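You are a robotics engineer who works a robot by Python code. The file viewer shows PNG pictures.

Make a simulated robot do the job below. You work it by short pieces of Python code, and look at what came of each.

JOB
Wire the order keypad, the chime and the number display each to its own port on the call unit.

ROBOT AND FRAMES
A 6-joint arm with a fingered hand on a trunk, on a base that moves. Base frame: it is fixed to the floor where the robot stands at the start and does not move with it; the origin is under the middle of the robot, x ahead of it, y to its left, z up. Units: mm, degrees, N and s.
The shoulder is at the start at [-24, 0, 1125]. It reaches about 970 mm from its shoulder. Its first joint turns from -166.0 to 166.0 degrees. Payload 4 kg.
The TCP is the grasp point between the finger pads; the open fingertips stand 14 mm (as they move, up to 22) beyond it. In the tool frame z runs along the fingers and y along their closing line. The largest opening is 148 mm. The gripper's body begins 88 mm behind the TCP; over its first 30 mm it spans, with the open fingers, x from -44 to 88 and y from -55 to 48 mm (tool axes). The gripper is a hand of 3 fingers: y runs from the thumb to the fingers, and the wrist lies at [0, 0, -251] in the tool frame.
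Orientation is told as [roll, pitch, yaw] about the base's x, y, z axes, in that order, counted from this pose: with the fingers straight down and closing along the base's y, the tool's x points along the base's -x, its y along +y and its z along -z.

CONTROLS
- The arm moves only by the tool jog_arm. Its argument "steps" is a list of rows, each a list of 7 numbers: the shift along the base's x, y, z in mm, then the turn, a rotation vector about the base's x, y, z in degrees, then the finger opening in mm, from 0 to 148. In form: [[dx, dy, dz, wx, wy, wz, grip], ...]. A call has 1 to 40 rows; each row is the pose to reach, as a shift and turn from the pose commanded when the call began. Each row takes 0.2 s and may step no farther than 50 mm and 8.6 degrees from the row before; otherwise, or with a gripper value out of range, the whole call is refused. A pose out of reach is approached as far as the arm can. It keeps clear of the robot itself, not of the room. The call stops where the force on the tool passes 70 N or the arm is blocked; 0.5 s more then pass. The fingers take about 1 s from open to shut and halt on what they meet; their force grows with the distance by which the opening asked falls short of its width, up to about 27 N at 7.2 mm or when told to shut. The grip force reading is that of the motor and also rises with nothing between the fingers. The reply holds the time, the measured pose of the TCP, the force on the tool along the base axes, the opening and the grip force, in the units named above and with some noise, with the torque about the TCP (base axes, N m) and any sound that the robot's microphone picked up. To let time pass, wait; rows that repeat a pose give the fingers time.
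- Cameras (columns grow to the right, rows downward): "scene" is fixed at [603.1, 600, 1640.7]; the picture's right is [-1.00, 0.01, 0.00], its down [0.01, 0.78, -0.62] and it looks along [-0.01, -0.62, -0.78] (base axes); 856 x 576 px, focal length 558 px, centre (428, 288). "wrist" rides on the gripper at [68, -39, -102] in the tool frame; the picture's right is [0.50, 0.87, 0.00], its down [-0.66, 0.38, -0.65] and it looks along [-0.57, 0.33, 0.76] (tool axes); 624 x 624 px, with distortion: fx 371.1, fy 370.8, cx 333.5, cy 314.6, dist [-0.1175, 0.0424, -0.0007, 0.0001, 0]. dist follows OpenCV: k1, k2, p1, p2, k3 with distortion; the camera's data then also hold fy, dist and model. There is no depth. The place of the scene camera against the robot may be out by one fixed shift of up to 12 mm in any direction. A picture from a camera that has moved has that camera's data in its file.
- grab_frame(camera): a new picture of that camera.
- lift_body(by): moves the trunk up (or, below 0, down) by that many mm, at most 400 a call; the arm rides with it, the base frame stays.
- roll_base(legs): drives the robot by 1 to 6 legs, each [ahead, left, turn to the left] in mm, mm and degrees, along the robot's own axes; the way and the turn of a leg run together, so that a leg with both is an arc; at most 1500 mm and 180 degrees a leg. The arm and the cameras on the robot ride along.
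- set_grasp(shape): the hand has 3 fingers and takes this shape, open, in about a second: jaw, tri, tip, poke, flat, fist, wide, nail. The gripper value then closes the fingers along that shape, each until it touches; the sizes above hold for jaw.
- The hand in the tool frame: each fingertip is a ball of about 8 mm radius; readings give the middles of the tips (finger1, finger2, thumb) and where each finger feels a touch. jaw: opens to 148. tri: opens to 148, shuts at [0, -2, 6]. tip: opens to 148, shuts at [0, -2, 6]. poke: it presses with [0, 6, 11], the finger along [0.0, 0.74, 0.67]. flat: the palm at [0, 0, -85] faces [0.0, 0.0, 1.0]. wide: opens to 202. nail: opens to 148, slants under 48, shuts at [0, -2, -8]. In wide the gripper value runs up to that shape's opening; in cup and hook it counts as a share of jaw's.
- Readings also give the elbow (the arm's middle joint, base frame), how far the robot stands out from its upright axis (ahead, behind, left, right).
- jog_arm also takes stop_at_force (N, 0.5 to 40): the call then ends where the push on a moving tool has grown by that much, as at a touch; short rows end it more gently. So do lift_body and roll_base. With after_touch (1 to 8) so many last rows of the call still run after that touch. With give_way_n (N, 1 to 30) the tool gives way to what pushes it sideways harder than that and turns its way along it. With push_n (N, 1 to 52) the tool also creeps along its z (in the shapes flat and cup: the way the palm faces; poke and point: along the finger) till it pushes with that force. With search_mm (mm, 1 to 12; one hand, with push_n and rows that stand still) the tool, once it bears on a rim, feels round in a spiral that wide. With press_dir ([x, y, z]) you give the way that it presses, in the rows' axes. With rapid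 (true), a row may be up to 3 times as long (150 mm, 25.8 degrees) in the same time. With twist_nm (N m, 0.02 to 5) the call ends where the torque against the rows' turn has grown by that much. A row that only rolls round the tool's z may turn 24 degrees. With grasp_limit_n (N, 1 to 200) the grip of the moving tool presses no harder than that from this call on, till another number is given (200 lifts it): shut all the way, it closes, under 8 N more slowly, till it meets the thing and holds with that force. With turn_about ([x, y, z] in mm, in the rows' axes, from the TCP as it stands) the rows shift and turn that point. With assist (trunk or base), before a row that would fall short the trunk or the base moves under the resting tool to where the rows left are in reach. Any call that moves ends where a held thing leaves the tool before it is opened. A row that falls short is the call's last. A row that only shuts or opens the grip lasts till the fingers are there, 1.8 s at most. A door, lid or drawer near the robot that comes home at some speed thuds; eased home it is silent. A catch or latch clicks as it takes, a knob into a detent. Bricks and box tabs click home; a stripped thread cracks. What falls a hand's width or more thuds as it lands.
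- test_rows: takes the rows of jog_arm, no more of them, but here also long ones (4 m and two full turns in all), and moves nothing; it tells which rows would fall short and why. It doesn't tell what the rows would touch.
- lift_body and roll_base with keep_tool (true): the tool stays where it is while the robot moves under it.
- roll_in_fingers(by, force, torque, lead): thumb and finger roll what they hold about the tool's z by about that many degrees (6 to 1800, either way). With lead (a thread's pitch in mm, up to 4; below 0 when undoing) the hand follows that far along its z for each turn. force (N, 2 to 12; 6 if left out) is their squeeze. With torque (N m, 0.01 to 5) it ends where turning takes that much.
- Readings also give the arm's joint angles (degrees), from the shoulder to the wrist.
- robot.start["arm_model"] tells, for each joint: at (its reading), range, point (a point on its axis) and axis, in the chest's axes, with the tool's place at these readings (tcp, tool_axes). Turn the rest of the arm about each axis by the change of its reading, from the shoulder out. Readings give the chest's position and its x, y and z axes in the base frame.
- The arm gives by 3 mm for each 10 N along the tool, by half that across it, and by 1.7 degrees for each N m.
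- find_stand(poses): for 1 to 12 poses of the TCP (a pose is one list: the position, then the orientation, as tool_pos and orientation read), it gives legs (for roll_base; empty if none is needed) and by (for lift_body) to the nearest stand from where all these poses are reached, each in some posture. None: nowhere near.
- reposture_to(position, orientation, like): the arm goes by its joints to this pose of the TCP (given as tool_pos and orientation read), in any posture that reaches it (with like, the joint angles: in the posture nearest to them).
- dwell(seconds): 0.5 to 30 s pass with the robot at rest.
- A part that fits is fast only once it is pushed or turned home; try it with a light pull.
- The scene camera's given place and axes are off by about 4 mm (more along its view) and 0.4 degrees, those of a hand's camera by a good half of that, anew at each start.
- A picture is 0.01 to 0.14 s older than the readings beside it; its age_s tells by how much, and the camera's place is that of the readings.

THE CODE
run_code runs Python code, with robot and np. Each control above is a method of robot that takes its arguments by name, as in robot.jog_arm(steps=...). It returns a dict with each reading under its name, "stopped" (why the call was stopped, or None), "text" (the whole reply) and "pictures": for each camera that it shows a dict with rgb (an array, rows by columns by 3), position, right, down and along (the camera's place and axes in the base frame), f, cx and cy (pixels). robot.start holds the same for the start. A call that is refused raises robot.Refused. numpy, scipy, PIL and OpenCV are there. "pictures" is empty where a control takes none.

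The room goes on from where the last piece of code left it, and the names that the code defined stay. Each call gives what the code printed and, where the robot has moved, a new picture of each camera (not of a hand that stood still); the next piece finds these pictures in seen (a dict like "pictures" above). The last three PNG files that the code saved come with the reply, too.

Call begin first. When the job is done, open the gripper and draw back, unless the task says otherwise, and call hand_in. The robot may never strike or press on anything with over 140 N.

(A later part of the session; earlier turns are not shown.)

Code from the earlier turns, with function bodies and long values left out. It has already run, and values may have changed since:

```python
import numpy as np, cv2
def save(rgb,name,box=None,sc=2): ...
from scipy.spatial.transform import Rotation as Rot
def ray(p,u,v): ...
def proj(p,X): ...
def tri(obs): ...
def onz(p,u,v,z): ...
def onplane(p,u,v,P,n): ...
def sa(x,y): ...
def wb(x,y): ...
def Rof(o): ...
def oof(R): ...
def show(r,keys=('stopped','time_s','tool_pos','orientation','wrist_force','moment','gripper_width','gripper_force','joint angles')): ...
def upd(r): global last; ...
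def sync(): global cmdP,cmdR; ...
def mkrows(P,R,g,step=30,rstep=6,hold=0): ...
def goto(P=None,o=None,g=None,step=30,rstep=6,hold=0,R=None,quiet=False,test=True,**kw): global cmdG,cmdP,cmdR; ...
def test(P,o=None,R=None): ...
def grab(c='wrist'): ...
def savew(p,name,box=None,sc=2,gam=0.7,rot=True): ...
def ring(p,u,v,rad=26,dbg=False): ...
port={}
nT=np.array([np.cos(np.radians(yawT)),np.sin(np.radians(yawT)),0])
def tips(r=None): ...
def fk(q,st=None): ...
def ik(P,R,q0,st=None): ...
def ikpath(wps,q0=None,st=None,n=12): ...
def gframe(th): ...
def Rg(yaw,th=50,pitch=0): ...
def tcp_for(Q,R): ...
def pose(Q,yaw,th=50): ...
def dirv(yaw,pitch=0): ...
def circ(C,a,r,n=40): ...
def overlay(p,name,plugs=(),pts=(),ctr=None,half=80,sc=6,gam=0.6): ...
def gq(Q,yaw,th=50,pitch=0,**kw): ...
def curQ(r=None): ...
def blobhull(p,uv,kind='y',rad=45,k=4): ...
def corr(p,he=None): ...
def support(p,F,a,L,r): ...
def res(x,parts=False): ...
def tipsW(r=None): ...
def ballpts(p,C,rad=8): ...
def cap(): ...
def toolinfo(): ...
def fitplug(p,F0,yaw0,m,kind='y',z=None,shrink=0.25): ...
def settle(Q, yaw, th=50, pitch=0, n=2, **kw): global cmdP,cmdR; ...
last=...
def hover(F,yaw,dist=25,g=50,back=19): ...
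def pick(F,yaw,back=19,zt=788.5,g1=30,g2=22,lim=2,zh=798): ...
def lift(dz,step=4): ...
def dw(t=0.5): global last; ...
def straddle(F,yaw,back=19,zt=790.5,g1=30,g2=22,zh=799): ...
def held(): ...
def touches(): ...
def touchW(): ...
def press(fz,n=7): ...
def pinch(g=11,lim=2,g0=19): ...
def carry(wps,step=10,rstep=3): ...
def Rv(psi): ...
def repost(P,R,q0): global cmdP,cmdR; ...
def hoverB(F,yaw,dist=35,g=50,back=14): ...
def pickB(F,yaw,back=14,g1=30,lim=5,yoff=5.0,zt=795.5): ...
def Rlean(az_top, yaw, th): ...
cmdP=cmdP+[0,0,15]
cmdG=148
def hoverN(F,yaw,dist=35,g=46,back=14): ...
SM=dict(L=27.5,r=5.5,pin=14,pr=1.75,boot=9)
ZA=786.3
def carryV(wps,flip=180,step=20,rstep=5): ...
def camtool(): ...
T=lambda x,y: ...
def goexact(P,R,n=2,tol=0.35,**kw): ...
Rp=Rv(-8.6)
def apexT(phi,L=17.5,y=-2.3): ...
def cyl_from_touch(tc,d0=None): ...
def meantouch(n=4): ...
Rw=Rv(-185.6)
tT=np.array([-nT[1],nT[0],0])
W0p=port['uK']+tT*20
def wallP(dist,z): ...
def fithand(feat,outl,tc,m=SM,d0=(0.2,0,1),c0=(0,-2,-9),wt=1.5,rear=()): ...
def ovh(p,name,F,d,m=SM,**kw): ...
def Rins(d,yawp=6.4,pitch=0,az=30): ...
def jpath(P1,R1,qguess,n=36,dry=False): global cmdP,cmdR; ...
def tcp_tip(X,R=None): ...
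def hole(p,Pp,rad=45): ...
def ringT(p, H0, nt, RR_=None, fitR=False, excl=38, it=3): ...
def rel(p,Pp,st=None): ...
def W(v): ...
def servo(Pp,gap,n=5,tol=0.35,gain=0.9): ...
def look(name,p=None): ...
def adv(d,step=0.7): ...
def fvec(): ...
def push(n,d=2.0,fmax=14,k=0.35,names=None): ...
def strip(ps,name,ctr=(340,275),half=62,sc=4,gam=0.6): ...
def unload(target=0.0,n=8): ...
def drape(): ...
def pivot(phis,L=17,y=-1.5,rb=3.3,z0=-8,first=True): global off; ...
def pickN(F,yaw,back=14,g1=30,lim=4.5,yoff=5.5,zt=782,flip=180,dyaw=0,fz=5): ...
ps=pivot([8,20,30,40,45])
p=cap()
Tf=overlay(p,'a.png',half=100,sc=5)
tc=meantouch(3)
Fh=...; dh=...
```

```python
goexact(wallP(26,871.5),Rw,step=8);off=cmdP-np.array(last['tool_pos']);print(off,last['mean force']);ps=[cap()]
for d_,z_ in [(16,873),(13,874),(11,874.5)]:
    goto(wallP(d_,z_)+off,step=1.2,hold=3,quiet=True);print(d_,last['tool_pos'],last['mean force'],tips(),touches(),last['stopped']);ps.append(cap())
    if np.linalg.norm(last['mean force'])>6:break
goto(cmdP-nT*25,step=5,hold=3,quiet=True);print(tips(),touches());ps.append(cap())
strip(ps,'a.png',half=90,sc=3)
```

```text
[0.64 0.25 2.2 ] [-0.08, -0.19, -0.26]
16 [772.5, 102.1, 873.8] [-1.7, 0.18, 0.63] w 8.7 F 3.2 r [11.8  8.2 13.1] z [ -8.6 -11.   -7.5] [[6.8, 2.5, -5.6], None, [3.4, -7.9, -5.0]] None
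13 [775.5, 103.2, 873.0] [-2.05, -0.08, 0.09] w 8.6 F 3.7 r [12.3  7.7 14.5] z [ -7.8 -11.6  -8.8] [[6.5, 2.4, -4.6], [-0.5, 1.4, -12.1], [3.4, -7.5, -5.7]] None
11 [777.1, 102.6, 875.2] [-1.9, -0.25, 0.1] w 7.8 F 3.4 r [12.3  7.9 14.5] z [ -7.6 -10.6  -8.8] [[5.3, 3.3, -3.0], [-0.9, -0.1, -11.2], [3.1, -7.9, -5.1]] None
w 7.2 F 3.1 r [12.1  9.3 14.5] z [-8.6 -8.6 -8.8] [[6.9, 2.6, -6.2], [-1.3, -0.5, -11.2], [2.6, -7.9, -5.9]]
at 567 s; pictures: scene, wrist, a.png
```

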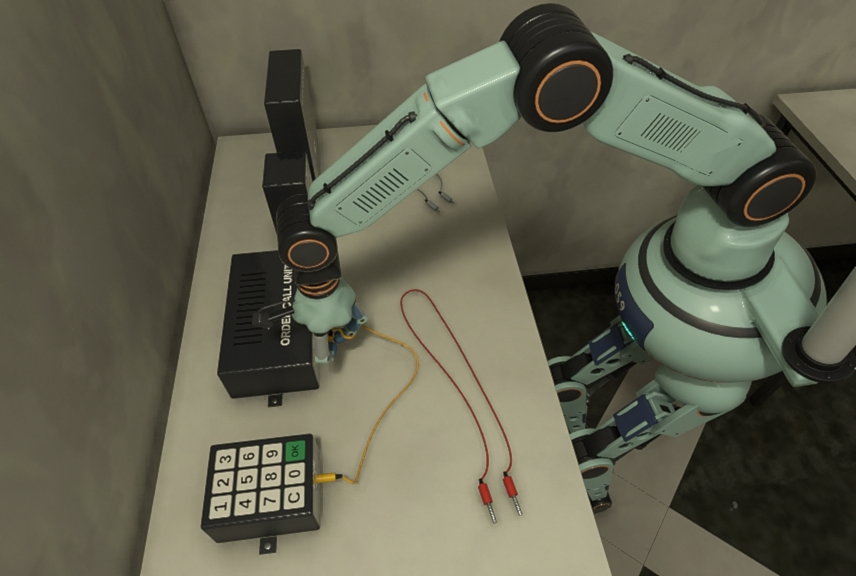

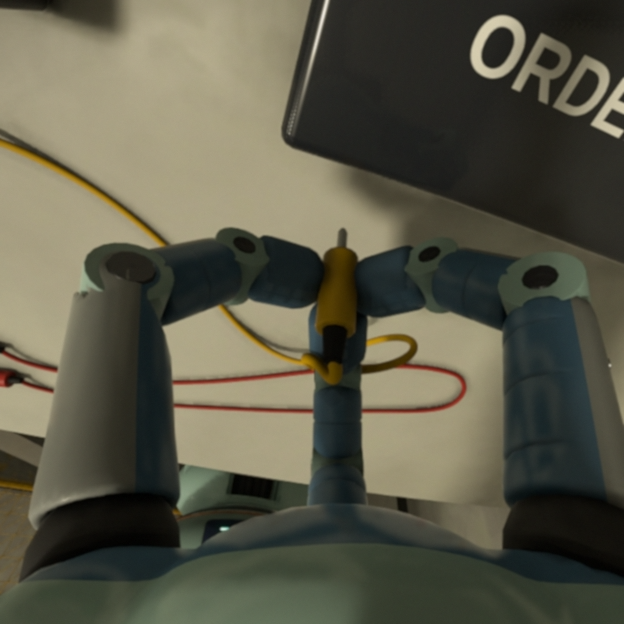

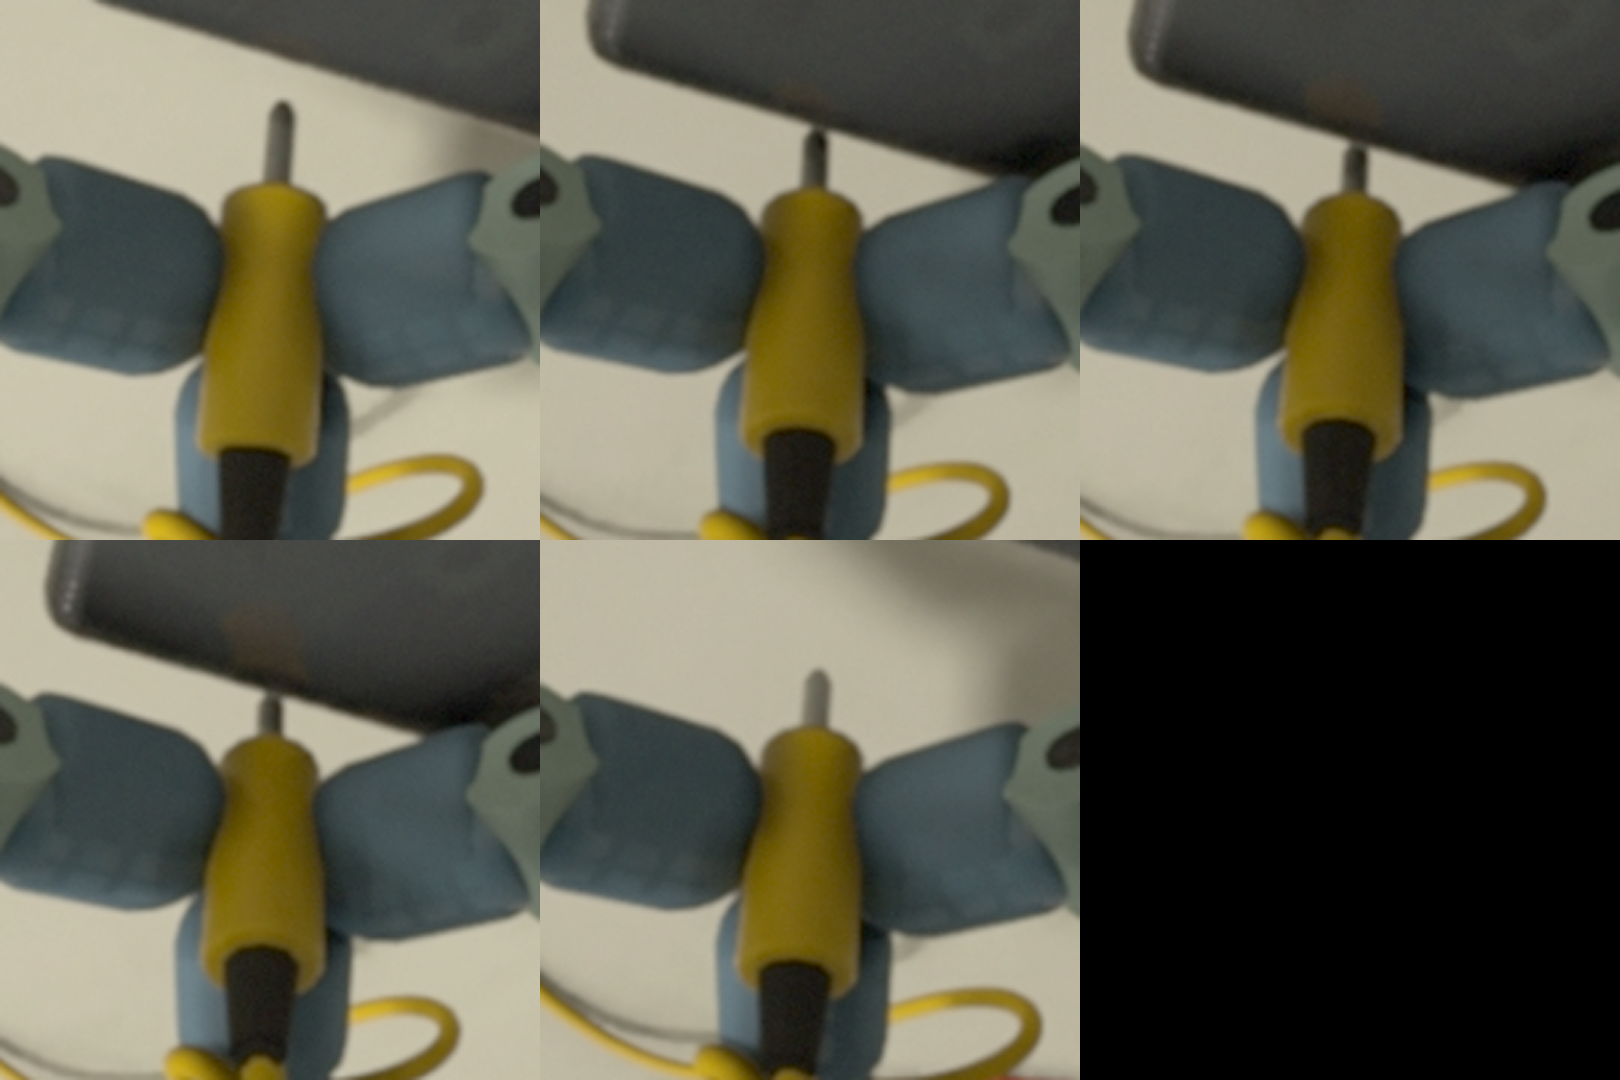

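```python
ps=[]
for lim in [8,12]:
    goto(hold=5,quiet=True,grasp_limit_n=lim);dw(0.5);print(lim,tips(),touches());ps.append(cap())
p=ps[-1];tc=meantouch(4);print(tc)
Tf=overlay(p,'a.png',ctr=(338,300),half=90,sc=6)
```

```text
8 w 7.2 F 5.6 r [10.7  7.1 14.5] z [ -7.8 -10.   -8.8] [[6.1, 2.9, -6.7], [-1.0, 0.0, -12.1], [2.4, -9.0, -5.1]]
12 w 5.6 F 8.9 r [ 9.4  4.9 12.2] z [ -8.9 -11.1  -7.3] [[5.9, 2.0, -8.7], [0.7, 2.3, -10.0], [3.2, -7.9, -8.8]]
[[ 6.15  3.12 -9.07]
 [-0.28  2.05 -9.9 ]
 [ 3.4  -8.12 -7.7 ]]
at 572 s; pictures: scene, wrist, a.png
```

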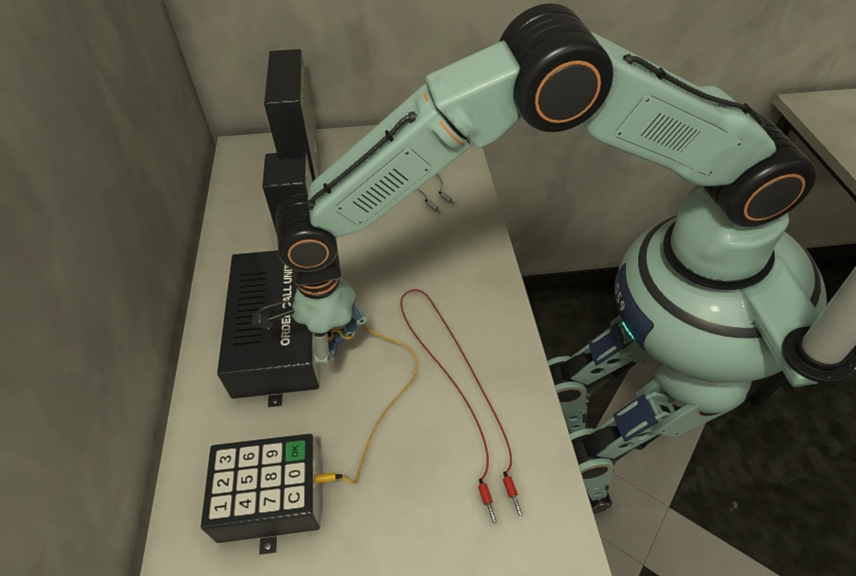

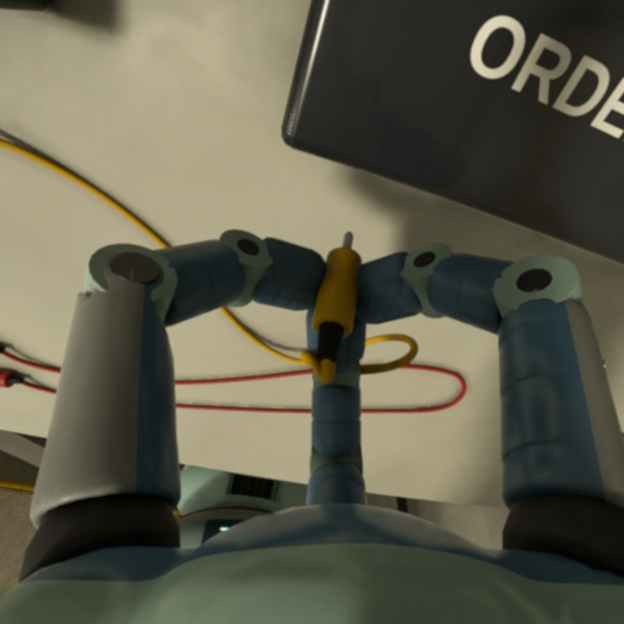

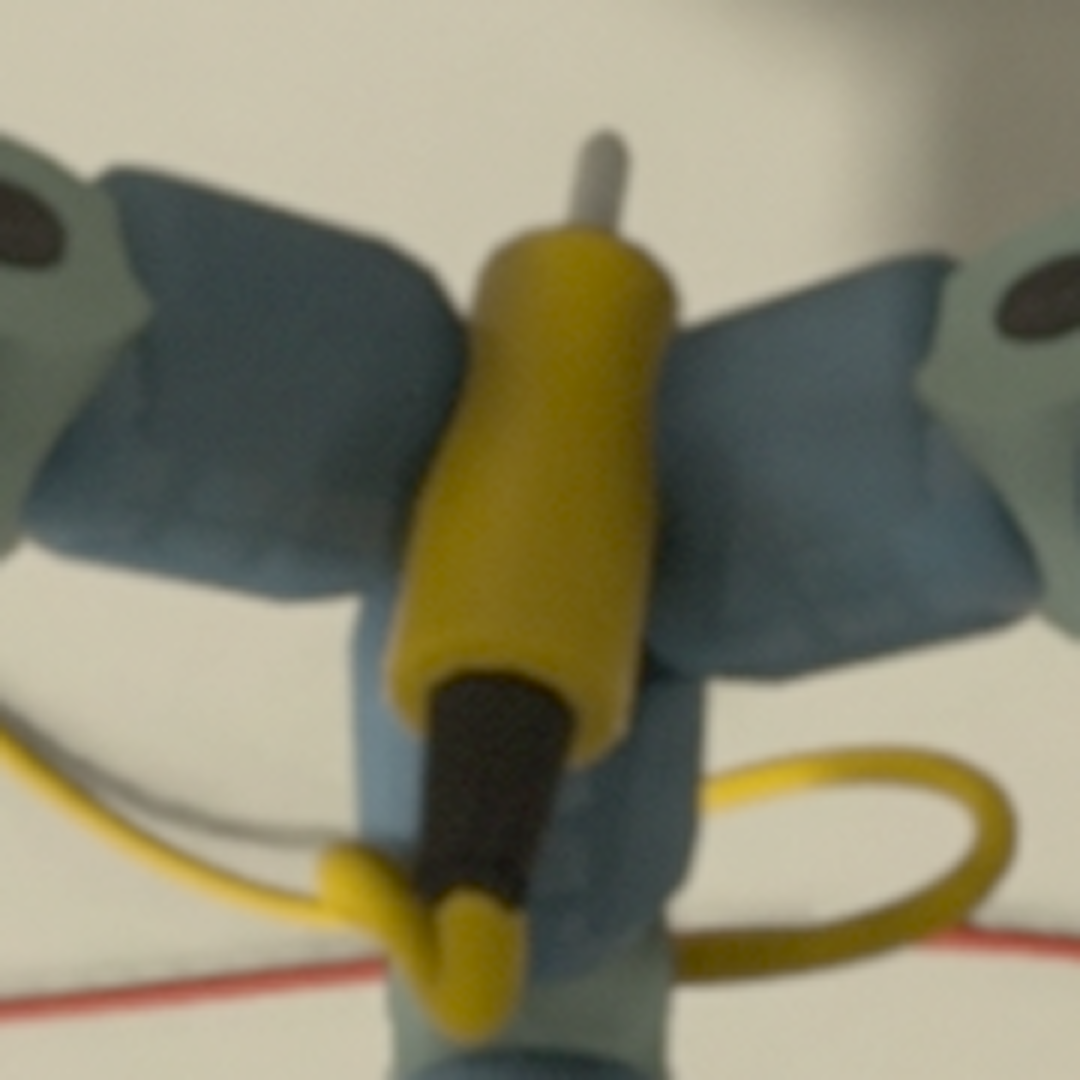

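```python
Fh,dh=fithand([(-12.25,Tf(604,156),1),(36.5,Tf(473,905),0.5)],[Tf(476,290),Tf(678,305),Tf(578,227),Tf(387,680),Tf(636,705),Tf(600,760),Tf(410,730),Tf(510,243),Tf(650,255)],tc)
ovh(p,'b.png',Fh,dh,ctr=(338,300),half=90,sc=6)
tipT=Fh+14*dh;Ri=Rins(dh);print(oof(Ri),Ri.round(2))
```

```text
F [ 9.09 -1.84  2.66] tip [13.16 -1.99 16.05] d [ 0.29 -0.01  0.96] tilt 16.9 az -2 res [-0.19 -1.12  0.44 -1.91  0.35  0.42  0.83  1.76  2.21 -0.12 -0.6   0.18  0.72 -0.95  1.47  2.04]
stations [12.1, 14.8, 11.5]
[  64.88   55.04 -114.12] [[ 0.23  0.08  0.97]
 [ 0.52 -0.85 -0.05]
 [ 0.82  0.52 -0.24]]
at 572 s; pictures: b.png
```

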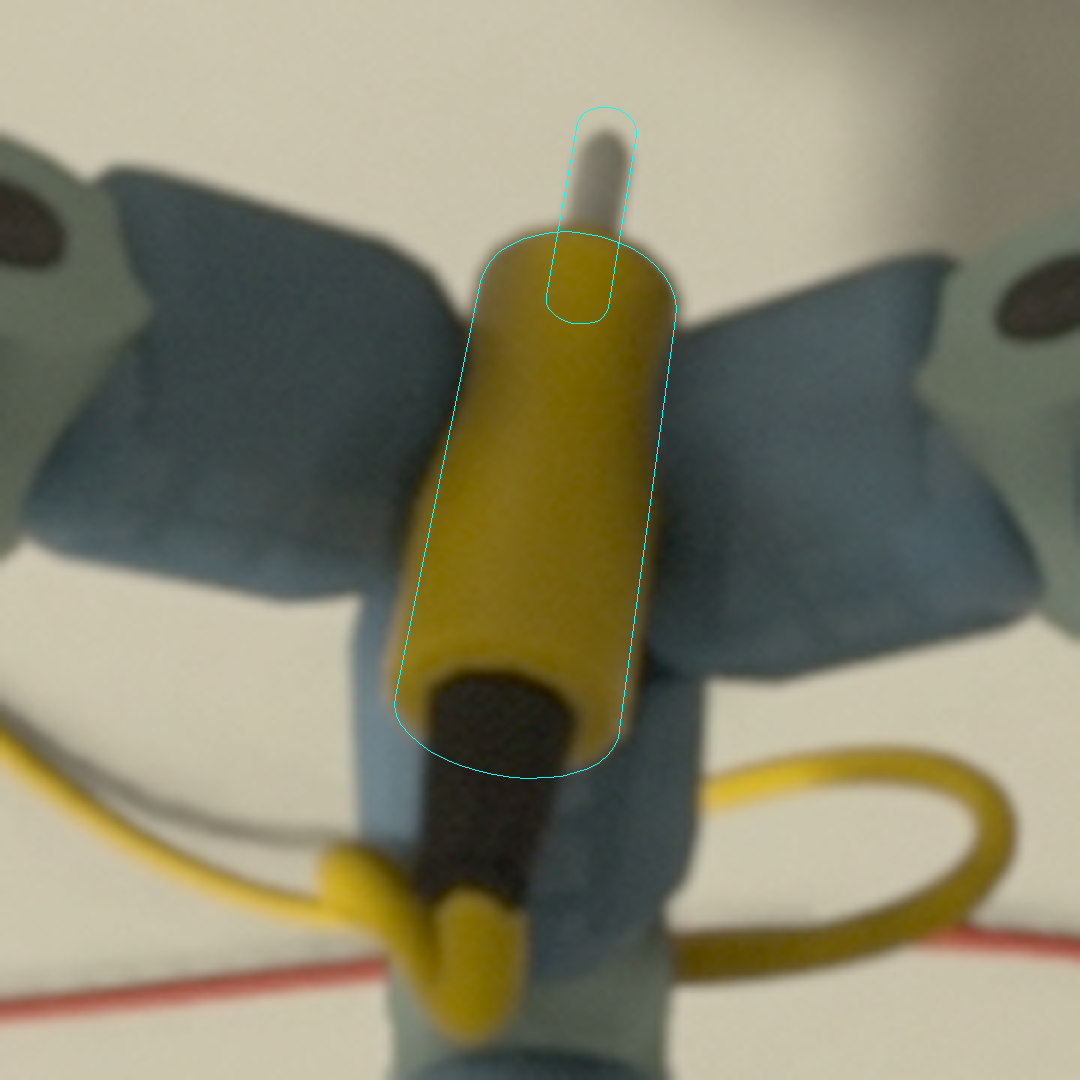

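```python
feat=[(-12.25,Tf(604,156),1),(36.5,Tf(473,905),0.5),(27.5,Tf(506,712),0.5)];outl=[Tf(476,290),Tf(678,305),Tf(578,227),Tf(387,680),Tf(636,705),Tf(600,760),Tf(410,730),Tf(510,243),Tf(650,255)]
for r_ in [5.5,5.75,6]:
  for wt in [1.5,0.01]:
    print(r_,wt);fithand(feat,outl,tc,m=dict(SM,r=r_),wt=wt)
print(touches(),tips())
```

```text
5.5 1.5
F [ 9.07 -1.83  2.69] tip [13.11 -1.97 16.1 ] d [ 0.29 -0.01  0.96] tilt 16.8 az -2 res [-0.21 -1.06  0.45 -2.01  0.01  0.49  0.35  0.43  0.79  1.74  2.21 -0.01 -0.49  0.15  0.7  -0.94  1.49  2.03]
stations [12.2, 14.8, 11.5]
5.5 0.01
F [10.76 -2.82 -0.55] tip [14.07 -2.61 13.06] d [0.24 0.02 0.97] tilt 13.7 az 4 res [-0.08  0.02  0.5  -2.06  0.12  0.25  0.03 -0.33 -0.1   1.01  1.13 -0.82 -1.08 -0.34 -0.18  0.01  0.04  0.02]
stations [9.3, 11.6, 8.8]
5.75 1.5
F [ 8.85 -1.7   2.93] tip [12.81 -1.79 16.36] d [ 0.28 -0.01  0.96] tilt 16.4 az -1 res [-0.24 -0.55  0.45 -2.24  0.01  0.35 -0.32 -0.24  0.47  0.89  1.41 -0.46 -0.91 -0.27  0.3  -1.41  0.81  1.68]
stations [12.3, 14.9, 11.7]
5.75 0.01
F [ 9.33 -1.92  2.03] tip [13.09 -1.9  15.52] d [0.27 0.   0.96] tilt 15.6 az 0 res [-0.02 -0.22  0.52 -2.23  0.11  0.3  -0.23 -0.6   0.23  0.79  0.98 -0.78 -1.01 -0.31 -0.02 -0.01  0.02  0.01]
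stations [11.5, 14.1, 11.0]
6 1.5
F [ 8.59 -1.55  3.23] tip [12.48 -1.6  16.68] d [ 0.28 -0.    0.96] tilt 16.1 az -1 res [-0.28 -0.07  0.47 -2.45  0.02  0.22 -0.99 -0.87  0.16  0.06  0.63 -0.88 -1.32 -0.66 -0.06 -1.87  0.04  1.35]
stations [12.5, 15.1, 11.9]
6 0.01
F [ 8.07 -1.13  4.27] tip [12.2  -1.28 17.65] d [ 0.29 -0.01  0.96] tilt 17.2 az -2 res [-0.02 -0.31  0.59 -2.43  0.13  0.31 -0.58 -0.9   0.52  0.59  0.71 -0.78 -0.94 -0.27  0.12 -0.01 -0.01  0.01]
stations [13.4, 16.0, 12.7]
[[5.9, 3.1, -8.8], [-0.4, 1.9, -10.0], [3.7, -8.1, -7.6]] w 5.6 F 8.5 r [ 9.4  4.9 12.2] z [ -8.9 -11.1  -7.3]
at 572 s; pictures: none, as the robot has not moved
```

```python
SM2=dict(SM,r=5.75)
Fh,dh=fithand(feat,outl,tc,m=SM2,wt=1.0);tipT=Fh+14*dh;Ri=Rins(dh);Pp=port['uK']
goto([690,120,885],step=15,hold=1,quiet=True);print(tips(),last['joint angles'])
P1=tcp_tip(Pp-nT*80,Ri)+[0,0,50];print(P1)
jpath(P1,Ri,[-20,50,0,120,20,-70,50],n=30,dry=True)
```

```text
F [ 8.95 -1.72  2.76] tip [12.87 -1.78 16.2 ] d [ 0.28 -0.01  0.96] tilt 16.3 az -1 res [-0.11 -0.48  0.5  -2.23  0.06  0.35 -0.22 -0.39  0.43  0.94  1.27 -0.57 -0.89 -0.23  0.2  -0.93  0.72  1.15]
stations [12.2, 14.8, 11.6]
w 5.6 F 7.8 r [ 9.4  4.9 12.2] z [ -8.9 -11.1  -7.3] [-7.6, 38.0, 0.0, 91.1, -1.4, 43.5, 110.4]
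[694.11  68.1  869.79]
jpath [ -8.  38.   0.  91.  -1.  44. 110.] -> [-10.  53.   0. 130.  18. -87.  60.]
max step 3.5
every row is in reach
at 574 s; pictures: scene, wrist
```

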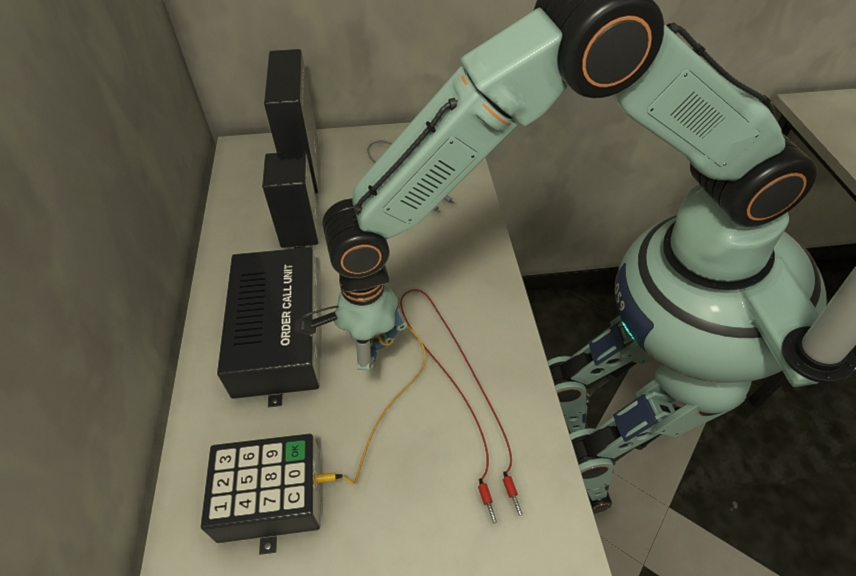

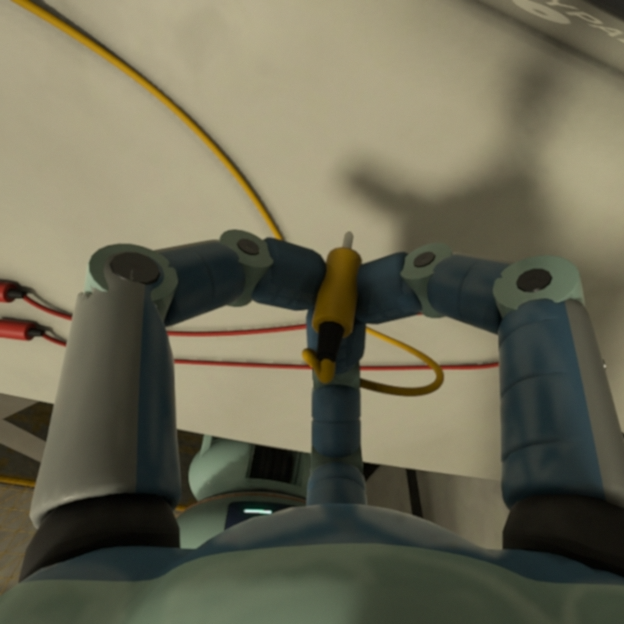

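```python
r=jpath(P1,Ri,[-20,50,0,120,20,-70,50],n=30)
print(tips(),touches())
if r and not r['stopped']:
    goexact(tcp_tip(Pp-nT*25,Ri),Ri,step=10);print(last['tool_pos'],last['orientation'],last['joint angles'],last['mean force'],tips())
    p=cap();print(rel(p,Pp));look('a.png',p);ovh(p,'b.png',Fh,dh,m=SM2,ctr=(338,300),half=90,sc=6)
```

```text
jpath [ -8.  38.   0.  91.  -1.  44. 110.] -> [-10.  53.   0. 130.  18. -87.  60.]
max step 3.5
every row is in reach
{'stopped': None, 'time_s': 580.2, 'tool_pos': [693.1, 66.4, 868.4], 'orientation': [65.1, 55.7, -113.4], 'wrist_force': [0.3, 0.4, 0.6], 'moment': [-0.03, 0.0, 0.0], 'gripper_width': 0.0, 'gripper_force': 5.6, 'joint angles': [-10.0, 53.3, 0.0, 130.3, 18.3, -87.2, 60.5]}
w 0.0 F 5.6 r [5.9 6.8 6.2] z [-4.9 -5.8 -4.8] [None, None, None]
Traceback (most recent call last):
  File "code75", line 4, in <module>
    goexact(tcp_tip(Pp-nT*25,Ri),Ri,step=10);print(last['tool_pos'],last['orientation'],last['joint angles'],last['mean force'],tips())
                                                                                                             ~~~~^^^^^^^^^^^^^^
KeyError: 'mean force'
at 581 s; pictures: scene, wrist
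```

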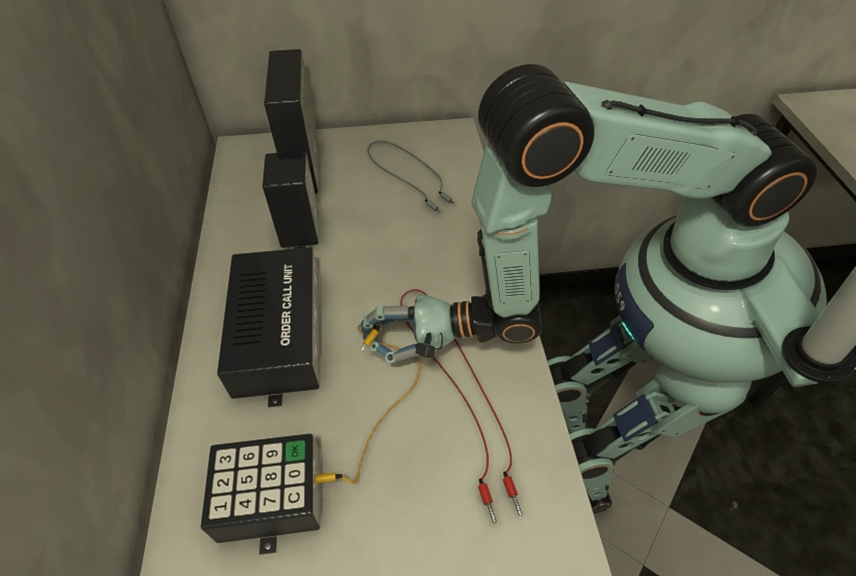

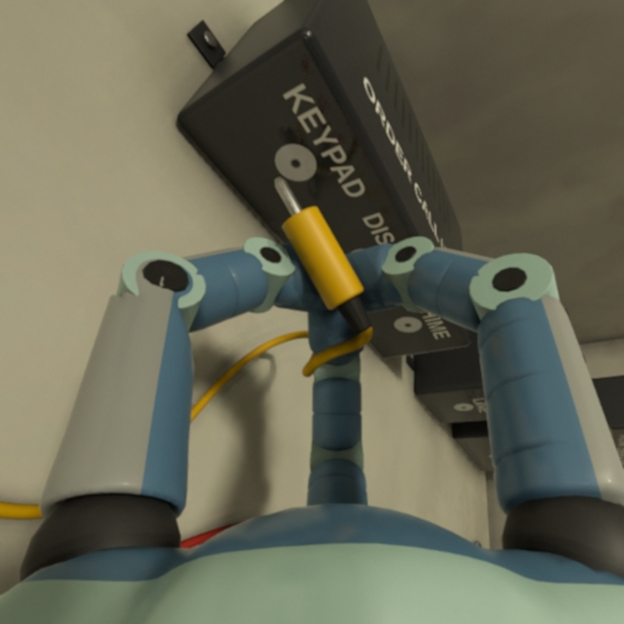

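```python
sync();print(cmdP,cmdG)
goto([695,75,826],step=5,hold=2,quiet=True,stop_at_force=4);print(last['tool_pos'],last['stopped'],last['wrist_force'])
ps=[cap()]
Rl=Rot.from_rotvec(np.radians(22)*tT).as_matrix()@Ri;print(Rl[:,2])
goto([695,75,812],R=Rl,step=3,rstep=2,hold=2,quiet=True,stop_at_force=4);print(last['tool_pos'],last['stopped'],last['wrist_force'],last['joint angles'])
ps.append(cap());strip(ps,'a.png',ctr=(330,300),half=150,sc=2)
```

```text
[703.4  68.2 859.3] 0
[694.4, 74.8, 825.8] None [0.3, -0.8, 0.3]
[ 0.81 -0.06 -0.58]
[693.8, 75.7, 814.9] None [-0.9, 0.6, 0.4] [-10.4, 48.3, 0.0, 125.9, 21.3, -56.8, 52.9]
at 588 s; pictures: scene, wrist, a.png
```

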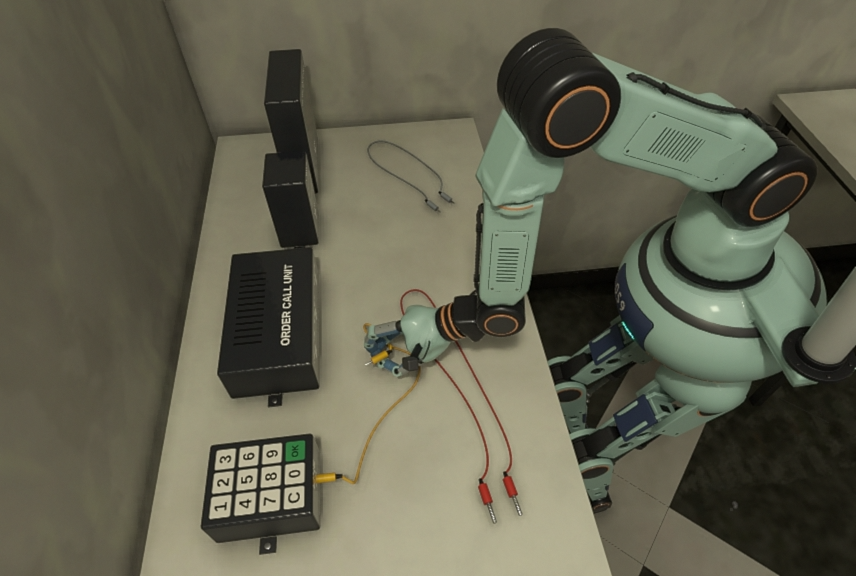

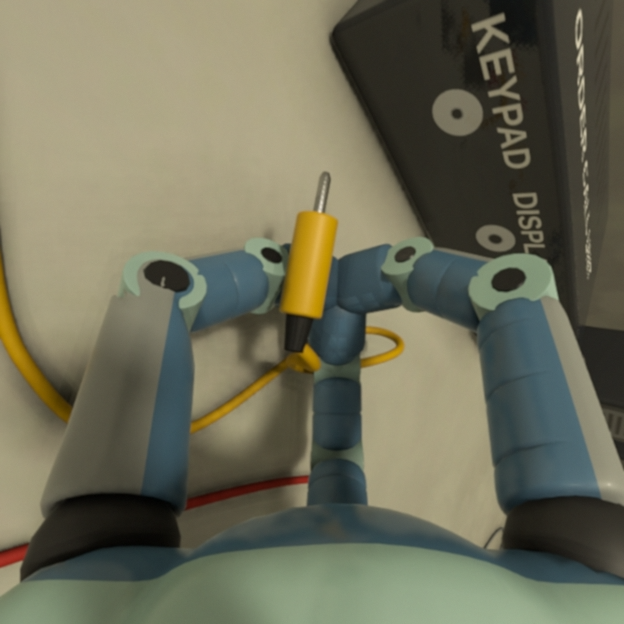

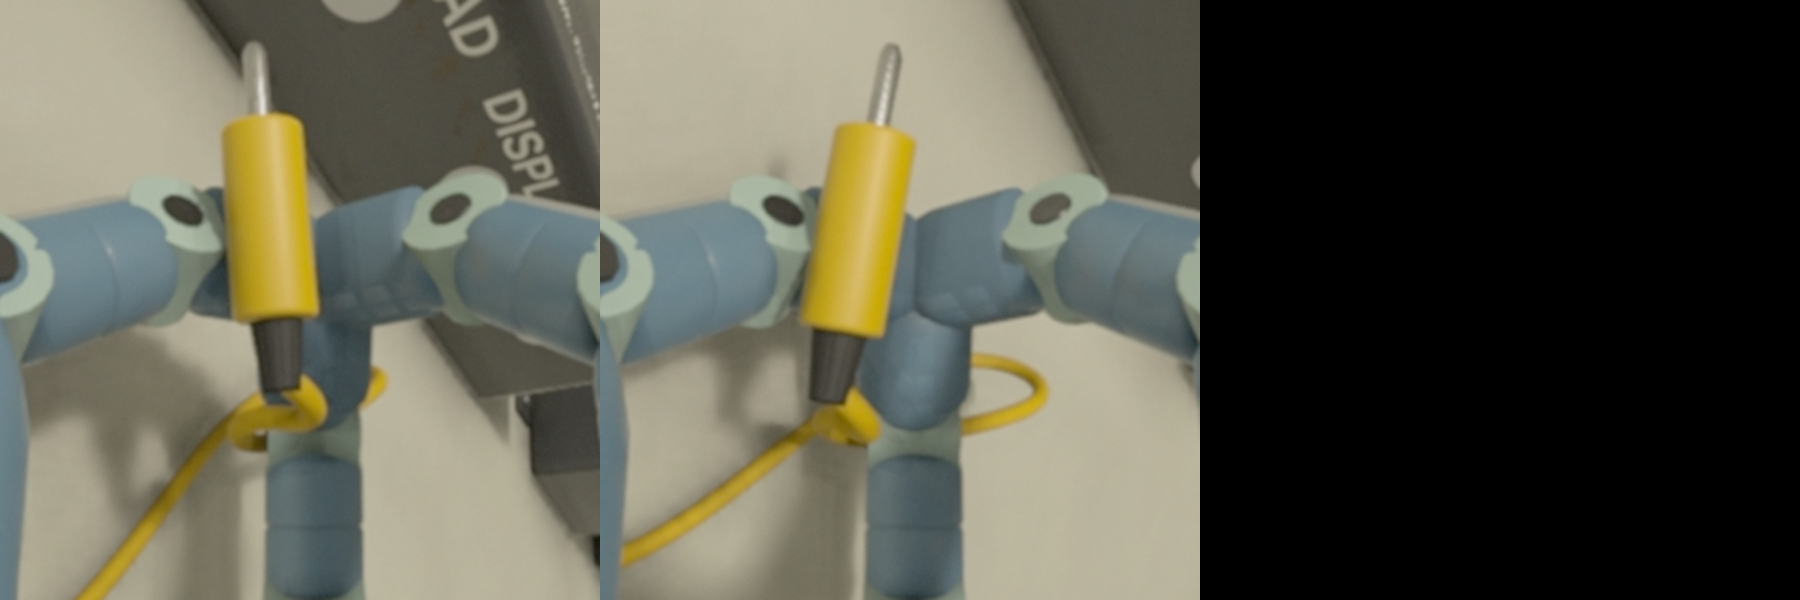

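```python
Rl=Rot.from_rotvec(np.radians(38)*tT).as_matrix()@Ri
goto([697,78,803],R=Rl,step=3,rstep=2,hold=2,quiet=True,stop_at_force=4);print(last['tool_pos'],last['stopped'],last['wrist_force'],last['joint angles'])
ps=[cap()]
for g_ in [8,16,24]:
    goto(g=g_,hold=3,quiet=True,grasp_limit_n=4.5);print(g_,last['mean force'],tips(),touches(),[l for l in last['text'].split('\n') if 'sound' in l]);ps.append(cap())
    if last['mean force'][2]>4:break
strip(ps,'a.png',ctr=(330,300),half=150,sc=2)
```

```text
[695.8, 78.6, 804.6] None [0.2, -0.3, -0.9] [-9.7, 43.2, 0.0, 119.8, 31.1, -31.2, 39.5]
8 [0.01, -0.06, 0.04] w 8.2 F 0.1 r [11.8 11.5 12. ] z [-8.6 -8.6 -8.4] [None, None, None] []
16 [-0.05, -0.14, -0.43] w 15.9 F 0.0 r [15.1 16.5 16.1] z [-7.6 -7.8 -7.9] [None, None, None] []
24 [0.1, -0.08, 0.02] w 24.1 F 0.0 r [19.  19.3 19.7] z [-8.1 -7.7 -7.1] [None, None, None] []
at 598 s; pictures: scene, wrist, a.png
```

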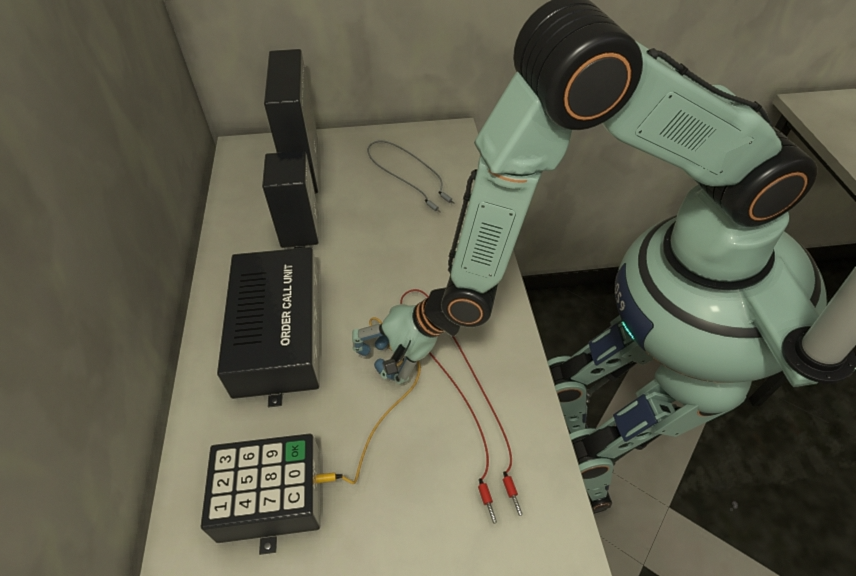

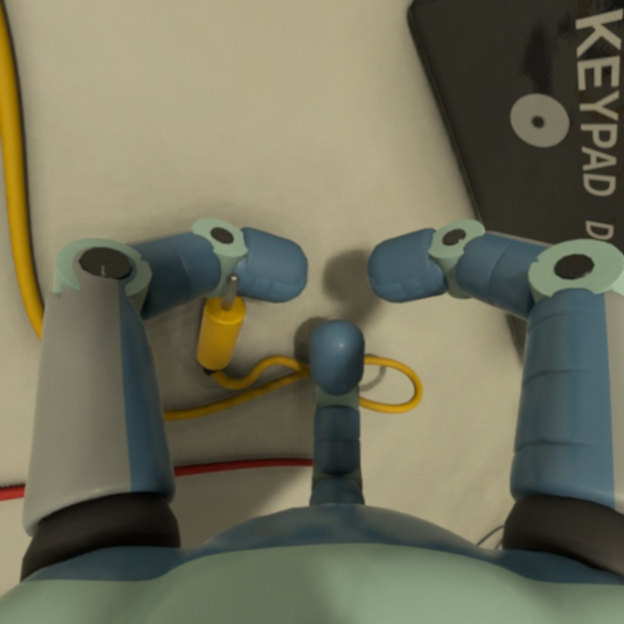

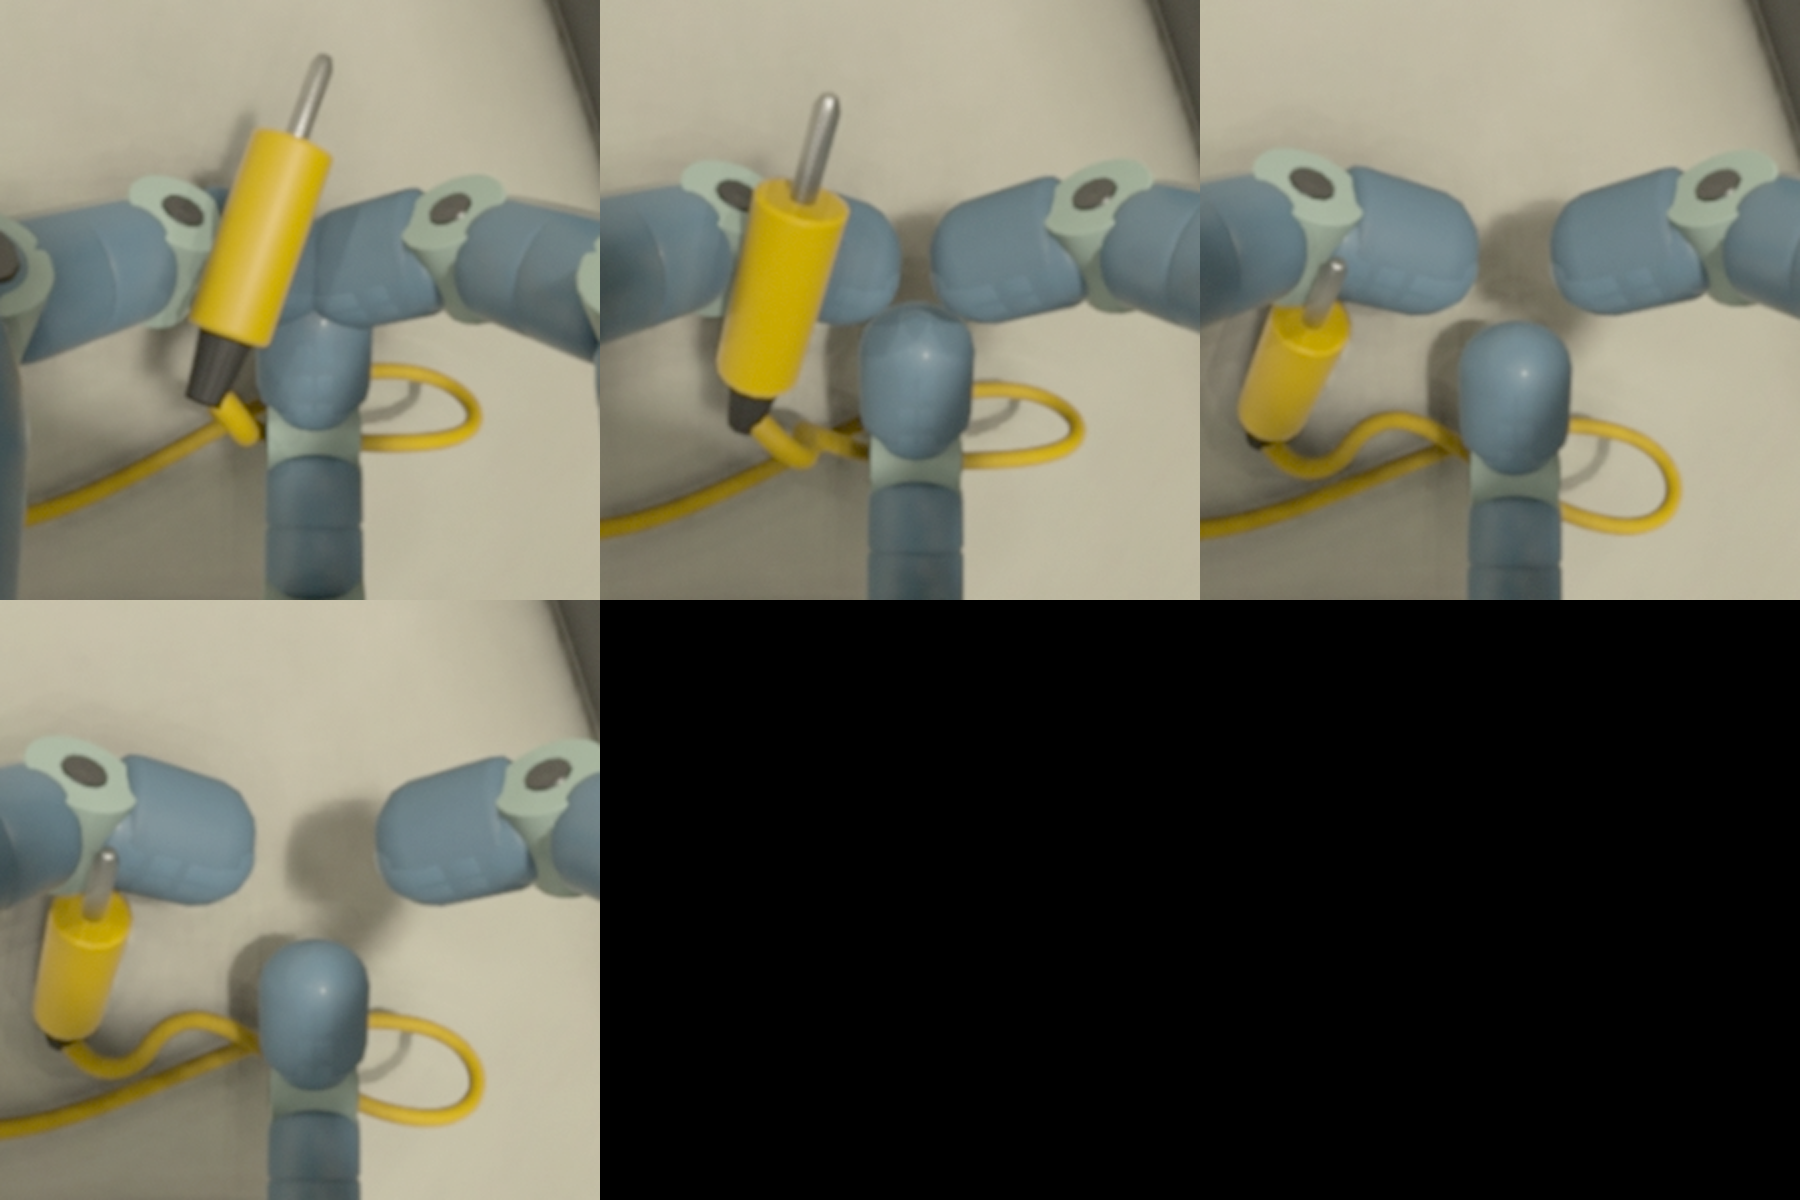

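```python
goto(cmdP+nT*28+[0,0,4],step=3,hold=2,quiet=True,stop_at_force=4);ps=[cap()]
goto(cmdP+[0,0,45],step=6,hold=2,quiet=True,stop_at_force=4);ps.append(cap());print(last['tool_pos'],last['joint angles'])
strip(ps,'a.png',ctr=(312,330),half=280,sc=1)
```

```text
[725.0, 82.0, 852.9] [-9.2, 37.4, 0.0, 116.9, 40.1, -23.9, 28.9]
at 603 s; pictures: scene, wrist, a.png
```

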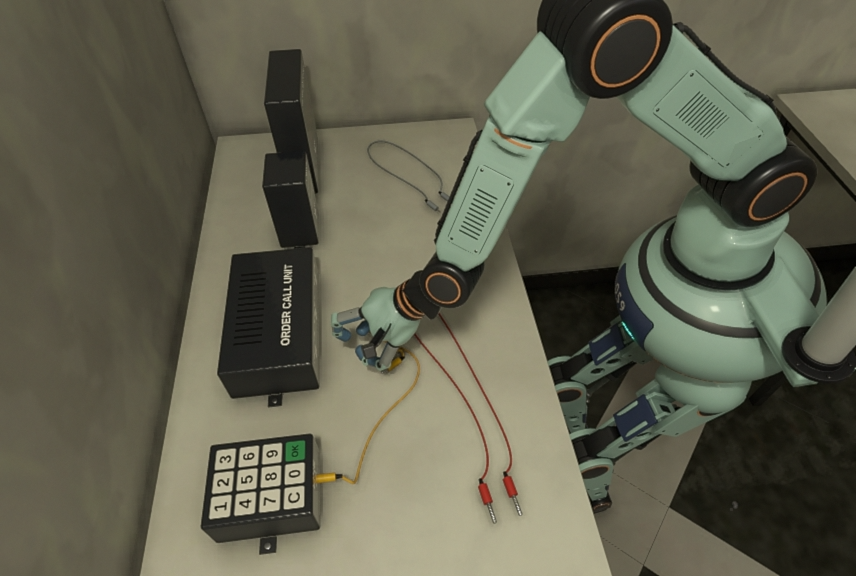

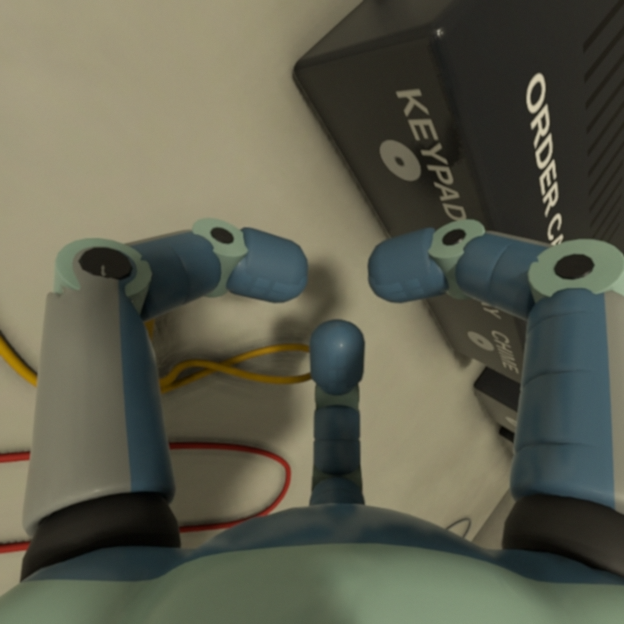

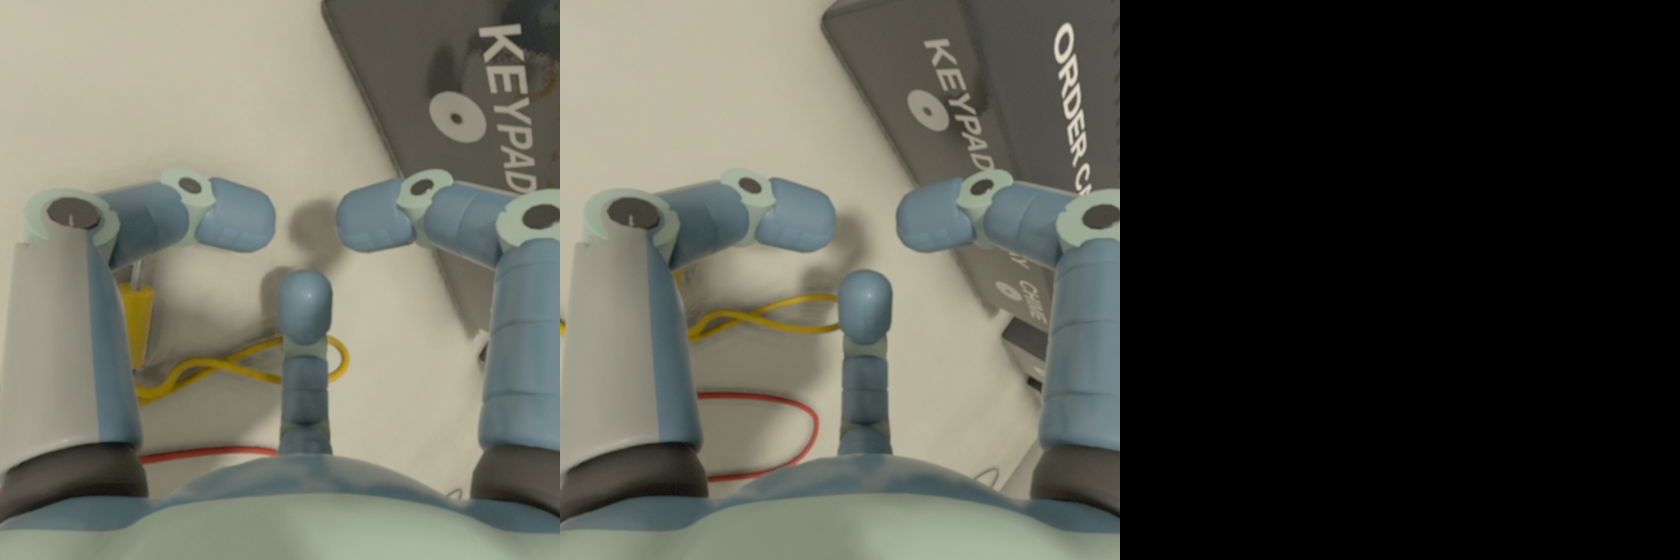

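```python
p=ps[0];A_=onz(p,32+136,50+288,ZA) if True else None
B_=onz(p,32+128,50+385,ZA);print(A_,B_);yw=np.degrees(np.arctan2(*(A_-B_)[[1,0]]));print(yw)
Rt=Rv(yw-180)
r=jpath([690,100,870],Rt,[-8,38,0,91,0,44,-90-(yw-180)],n=20);
p=hoverN(A_,yw);F,yaw=fitplug(p,A_,yw,SM,z=ZA);overlay(p,'a.png',[(F,dirv(yaw),SM)],ctr=proj(p,F-14*dirv(yaw)),half=90,sc=5)
```

```text
[673.2  97.9 786.3] [644.5  71.8 786.3]
42.283624116018935
jpath [ -9.  38.   0. 116.  40. -23.  29.] -> [-6. 39.  0. 92. -1. 41. 60.]
max step 2.7
every row is in reach
{'stopped': None, 'time_s': 607.0, 'tool_pos': [690.0, 98.5, 871.1], 'orientation': [0.2, 0.4, -137.5], 'wrist_force': [-0.1, -0.5, 0.1], 'moment': [-0.02, 0.03, -0.04], 'gripper_width': 24.1, 'gripper_force': 0.0, 'joint angles': [-5.7, 38.7, 0.0, 92.7, -1.2, 40.8, 60.3]}
fit [671.16  97.86  39.33] rms 0.42
at 608 s; pictures: scene, wrist, a.png
```

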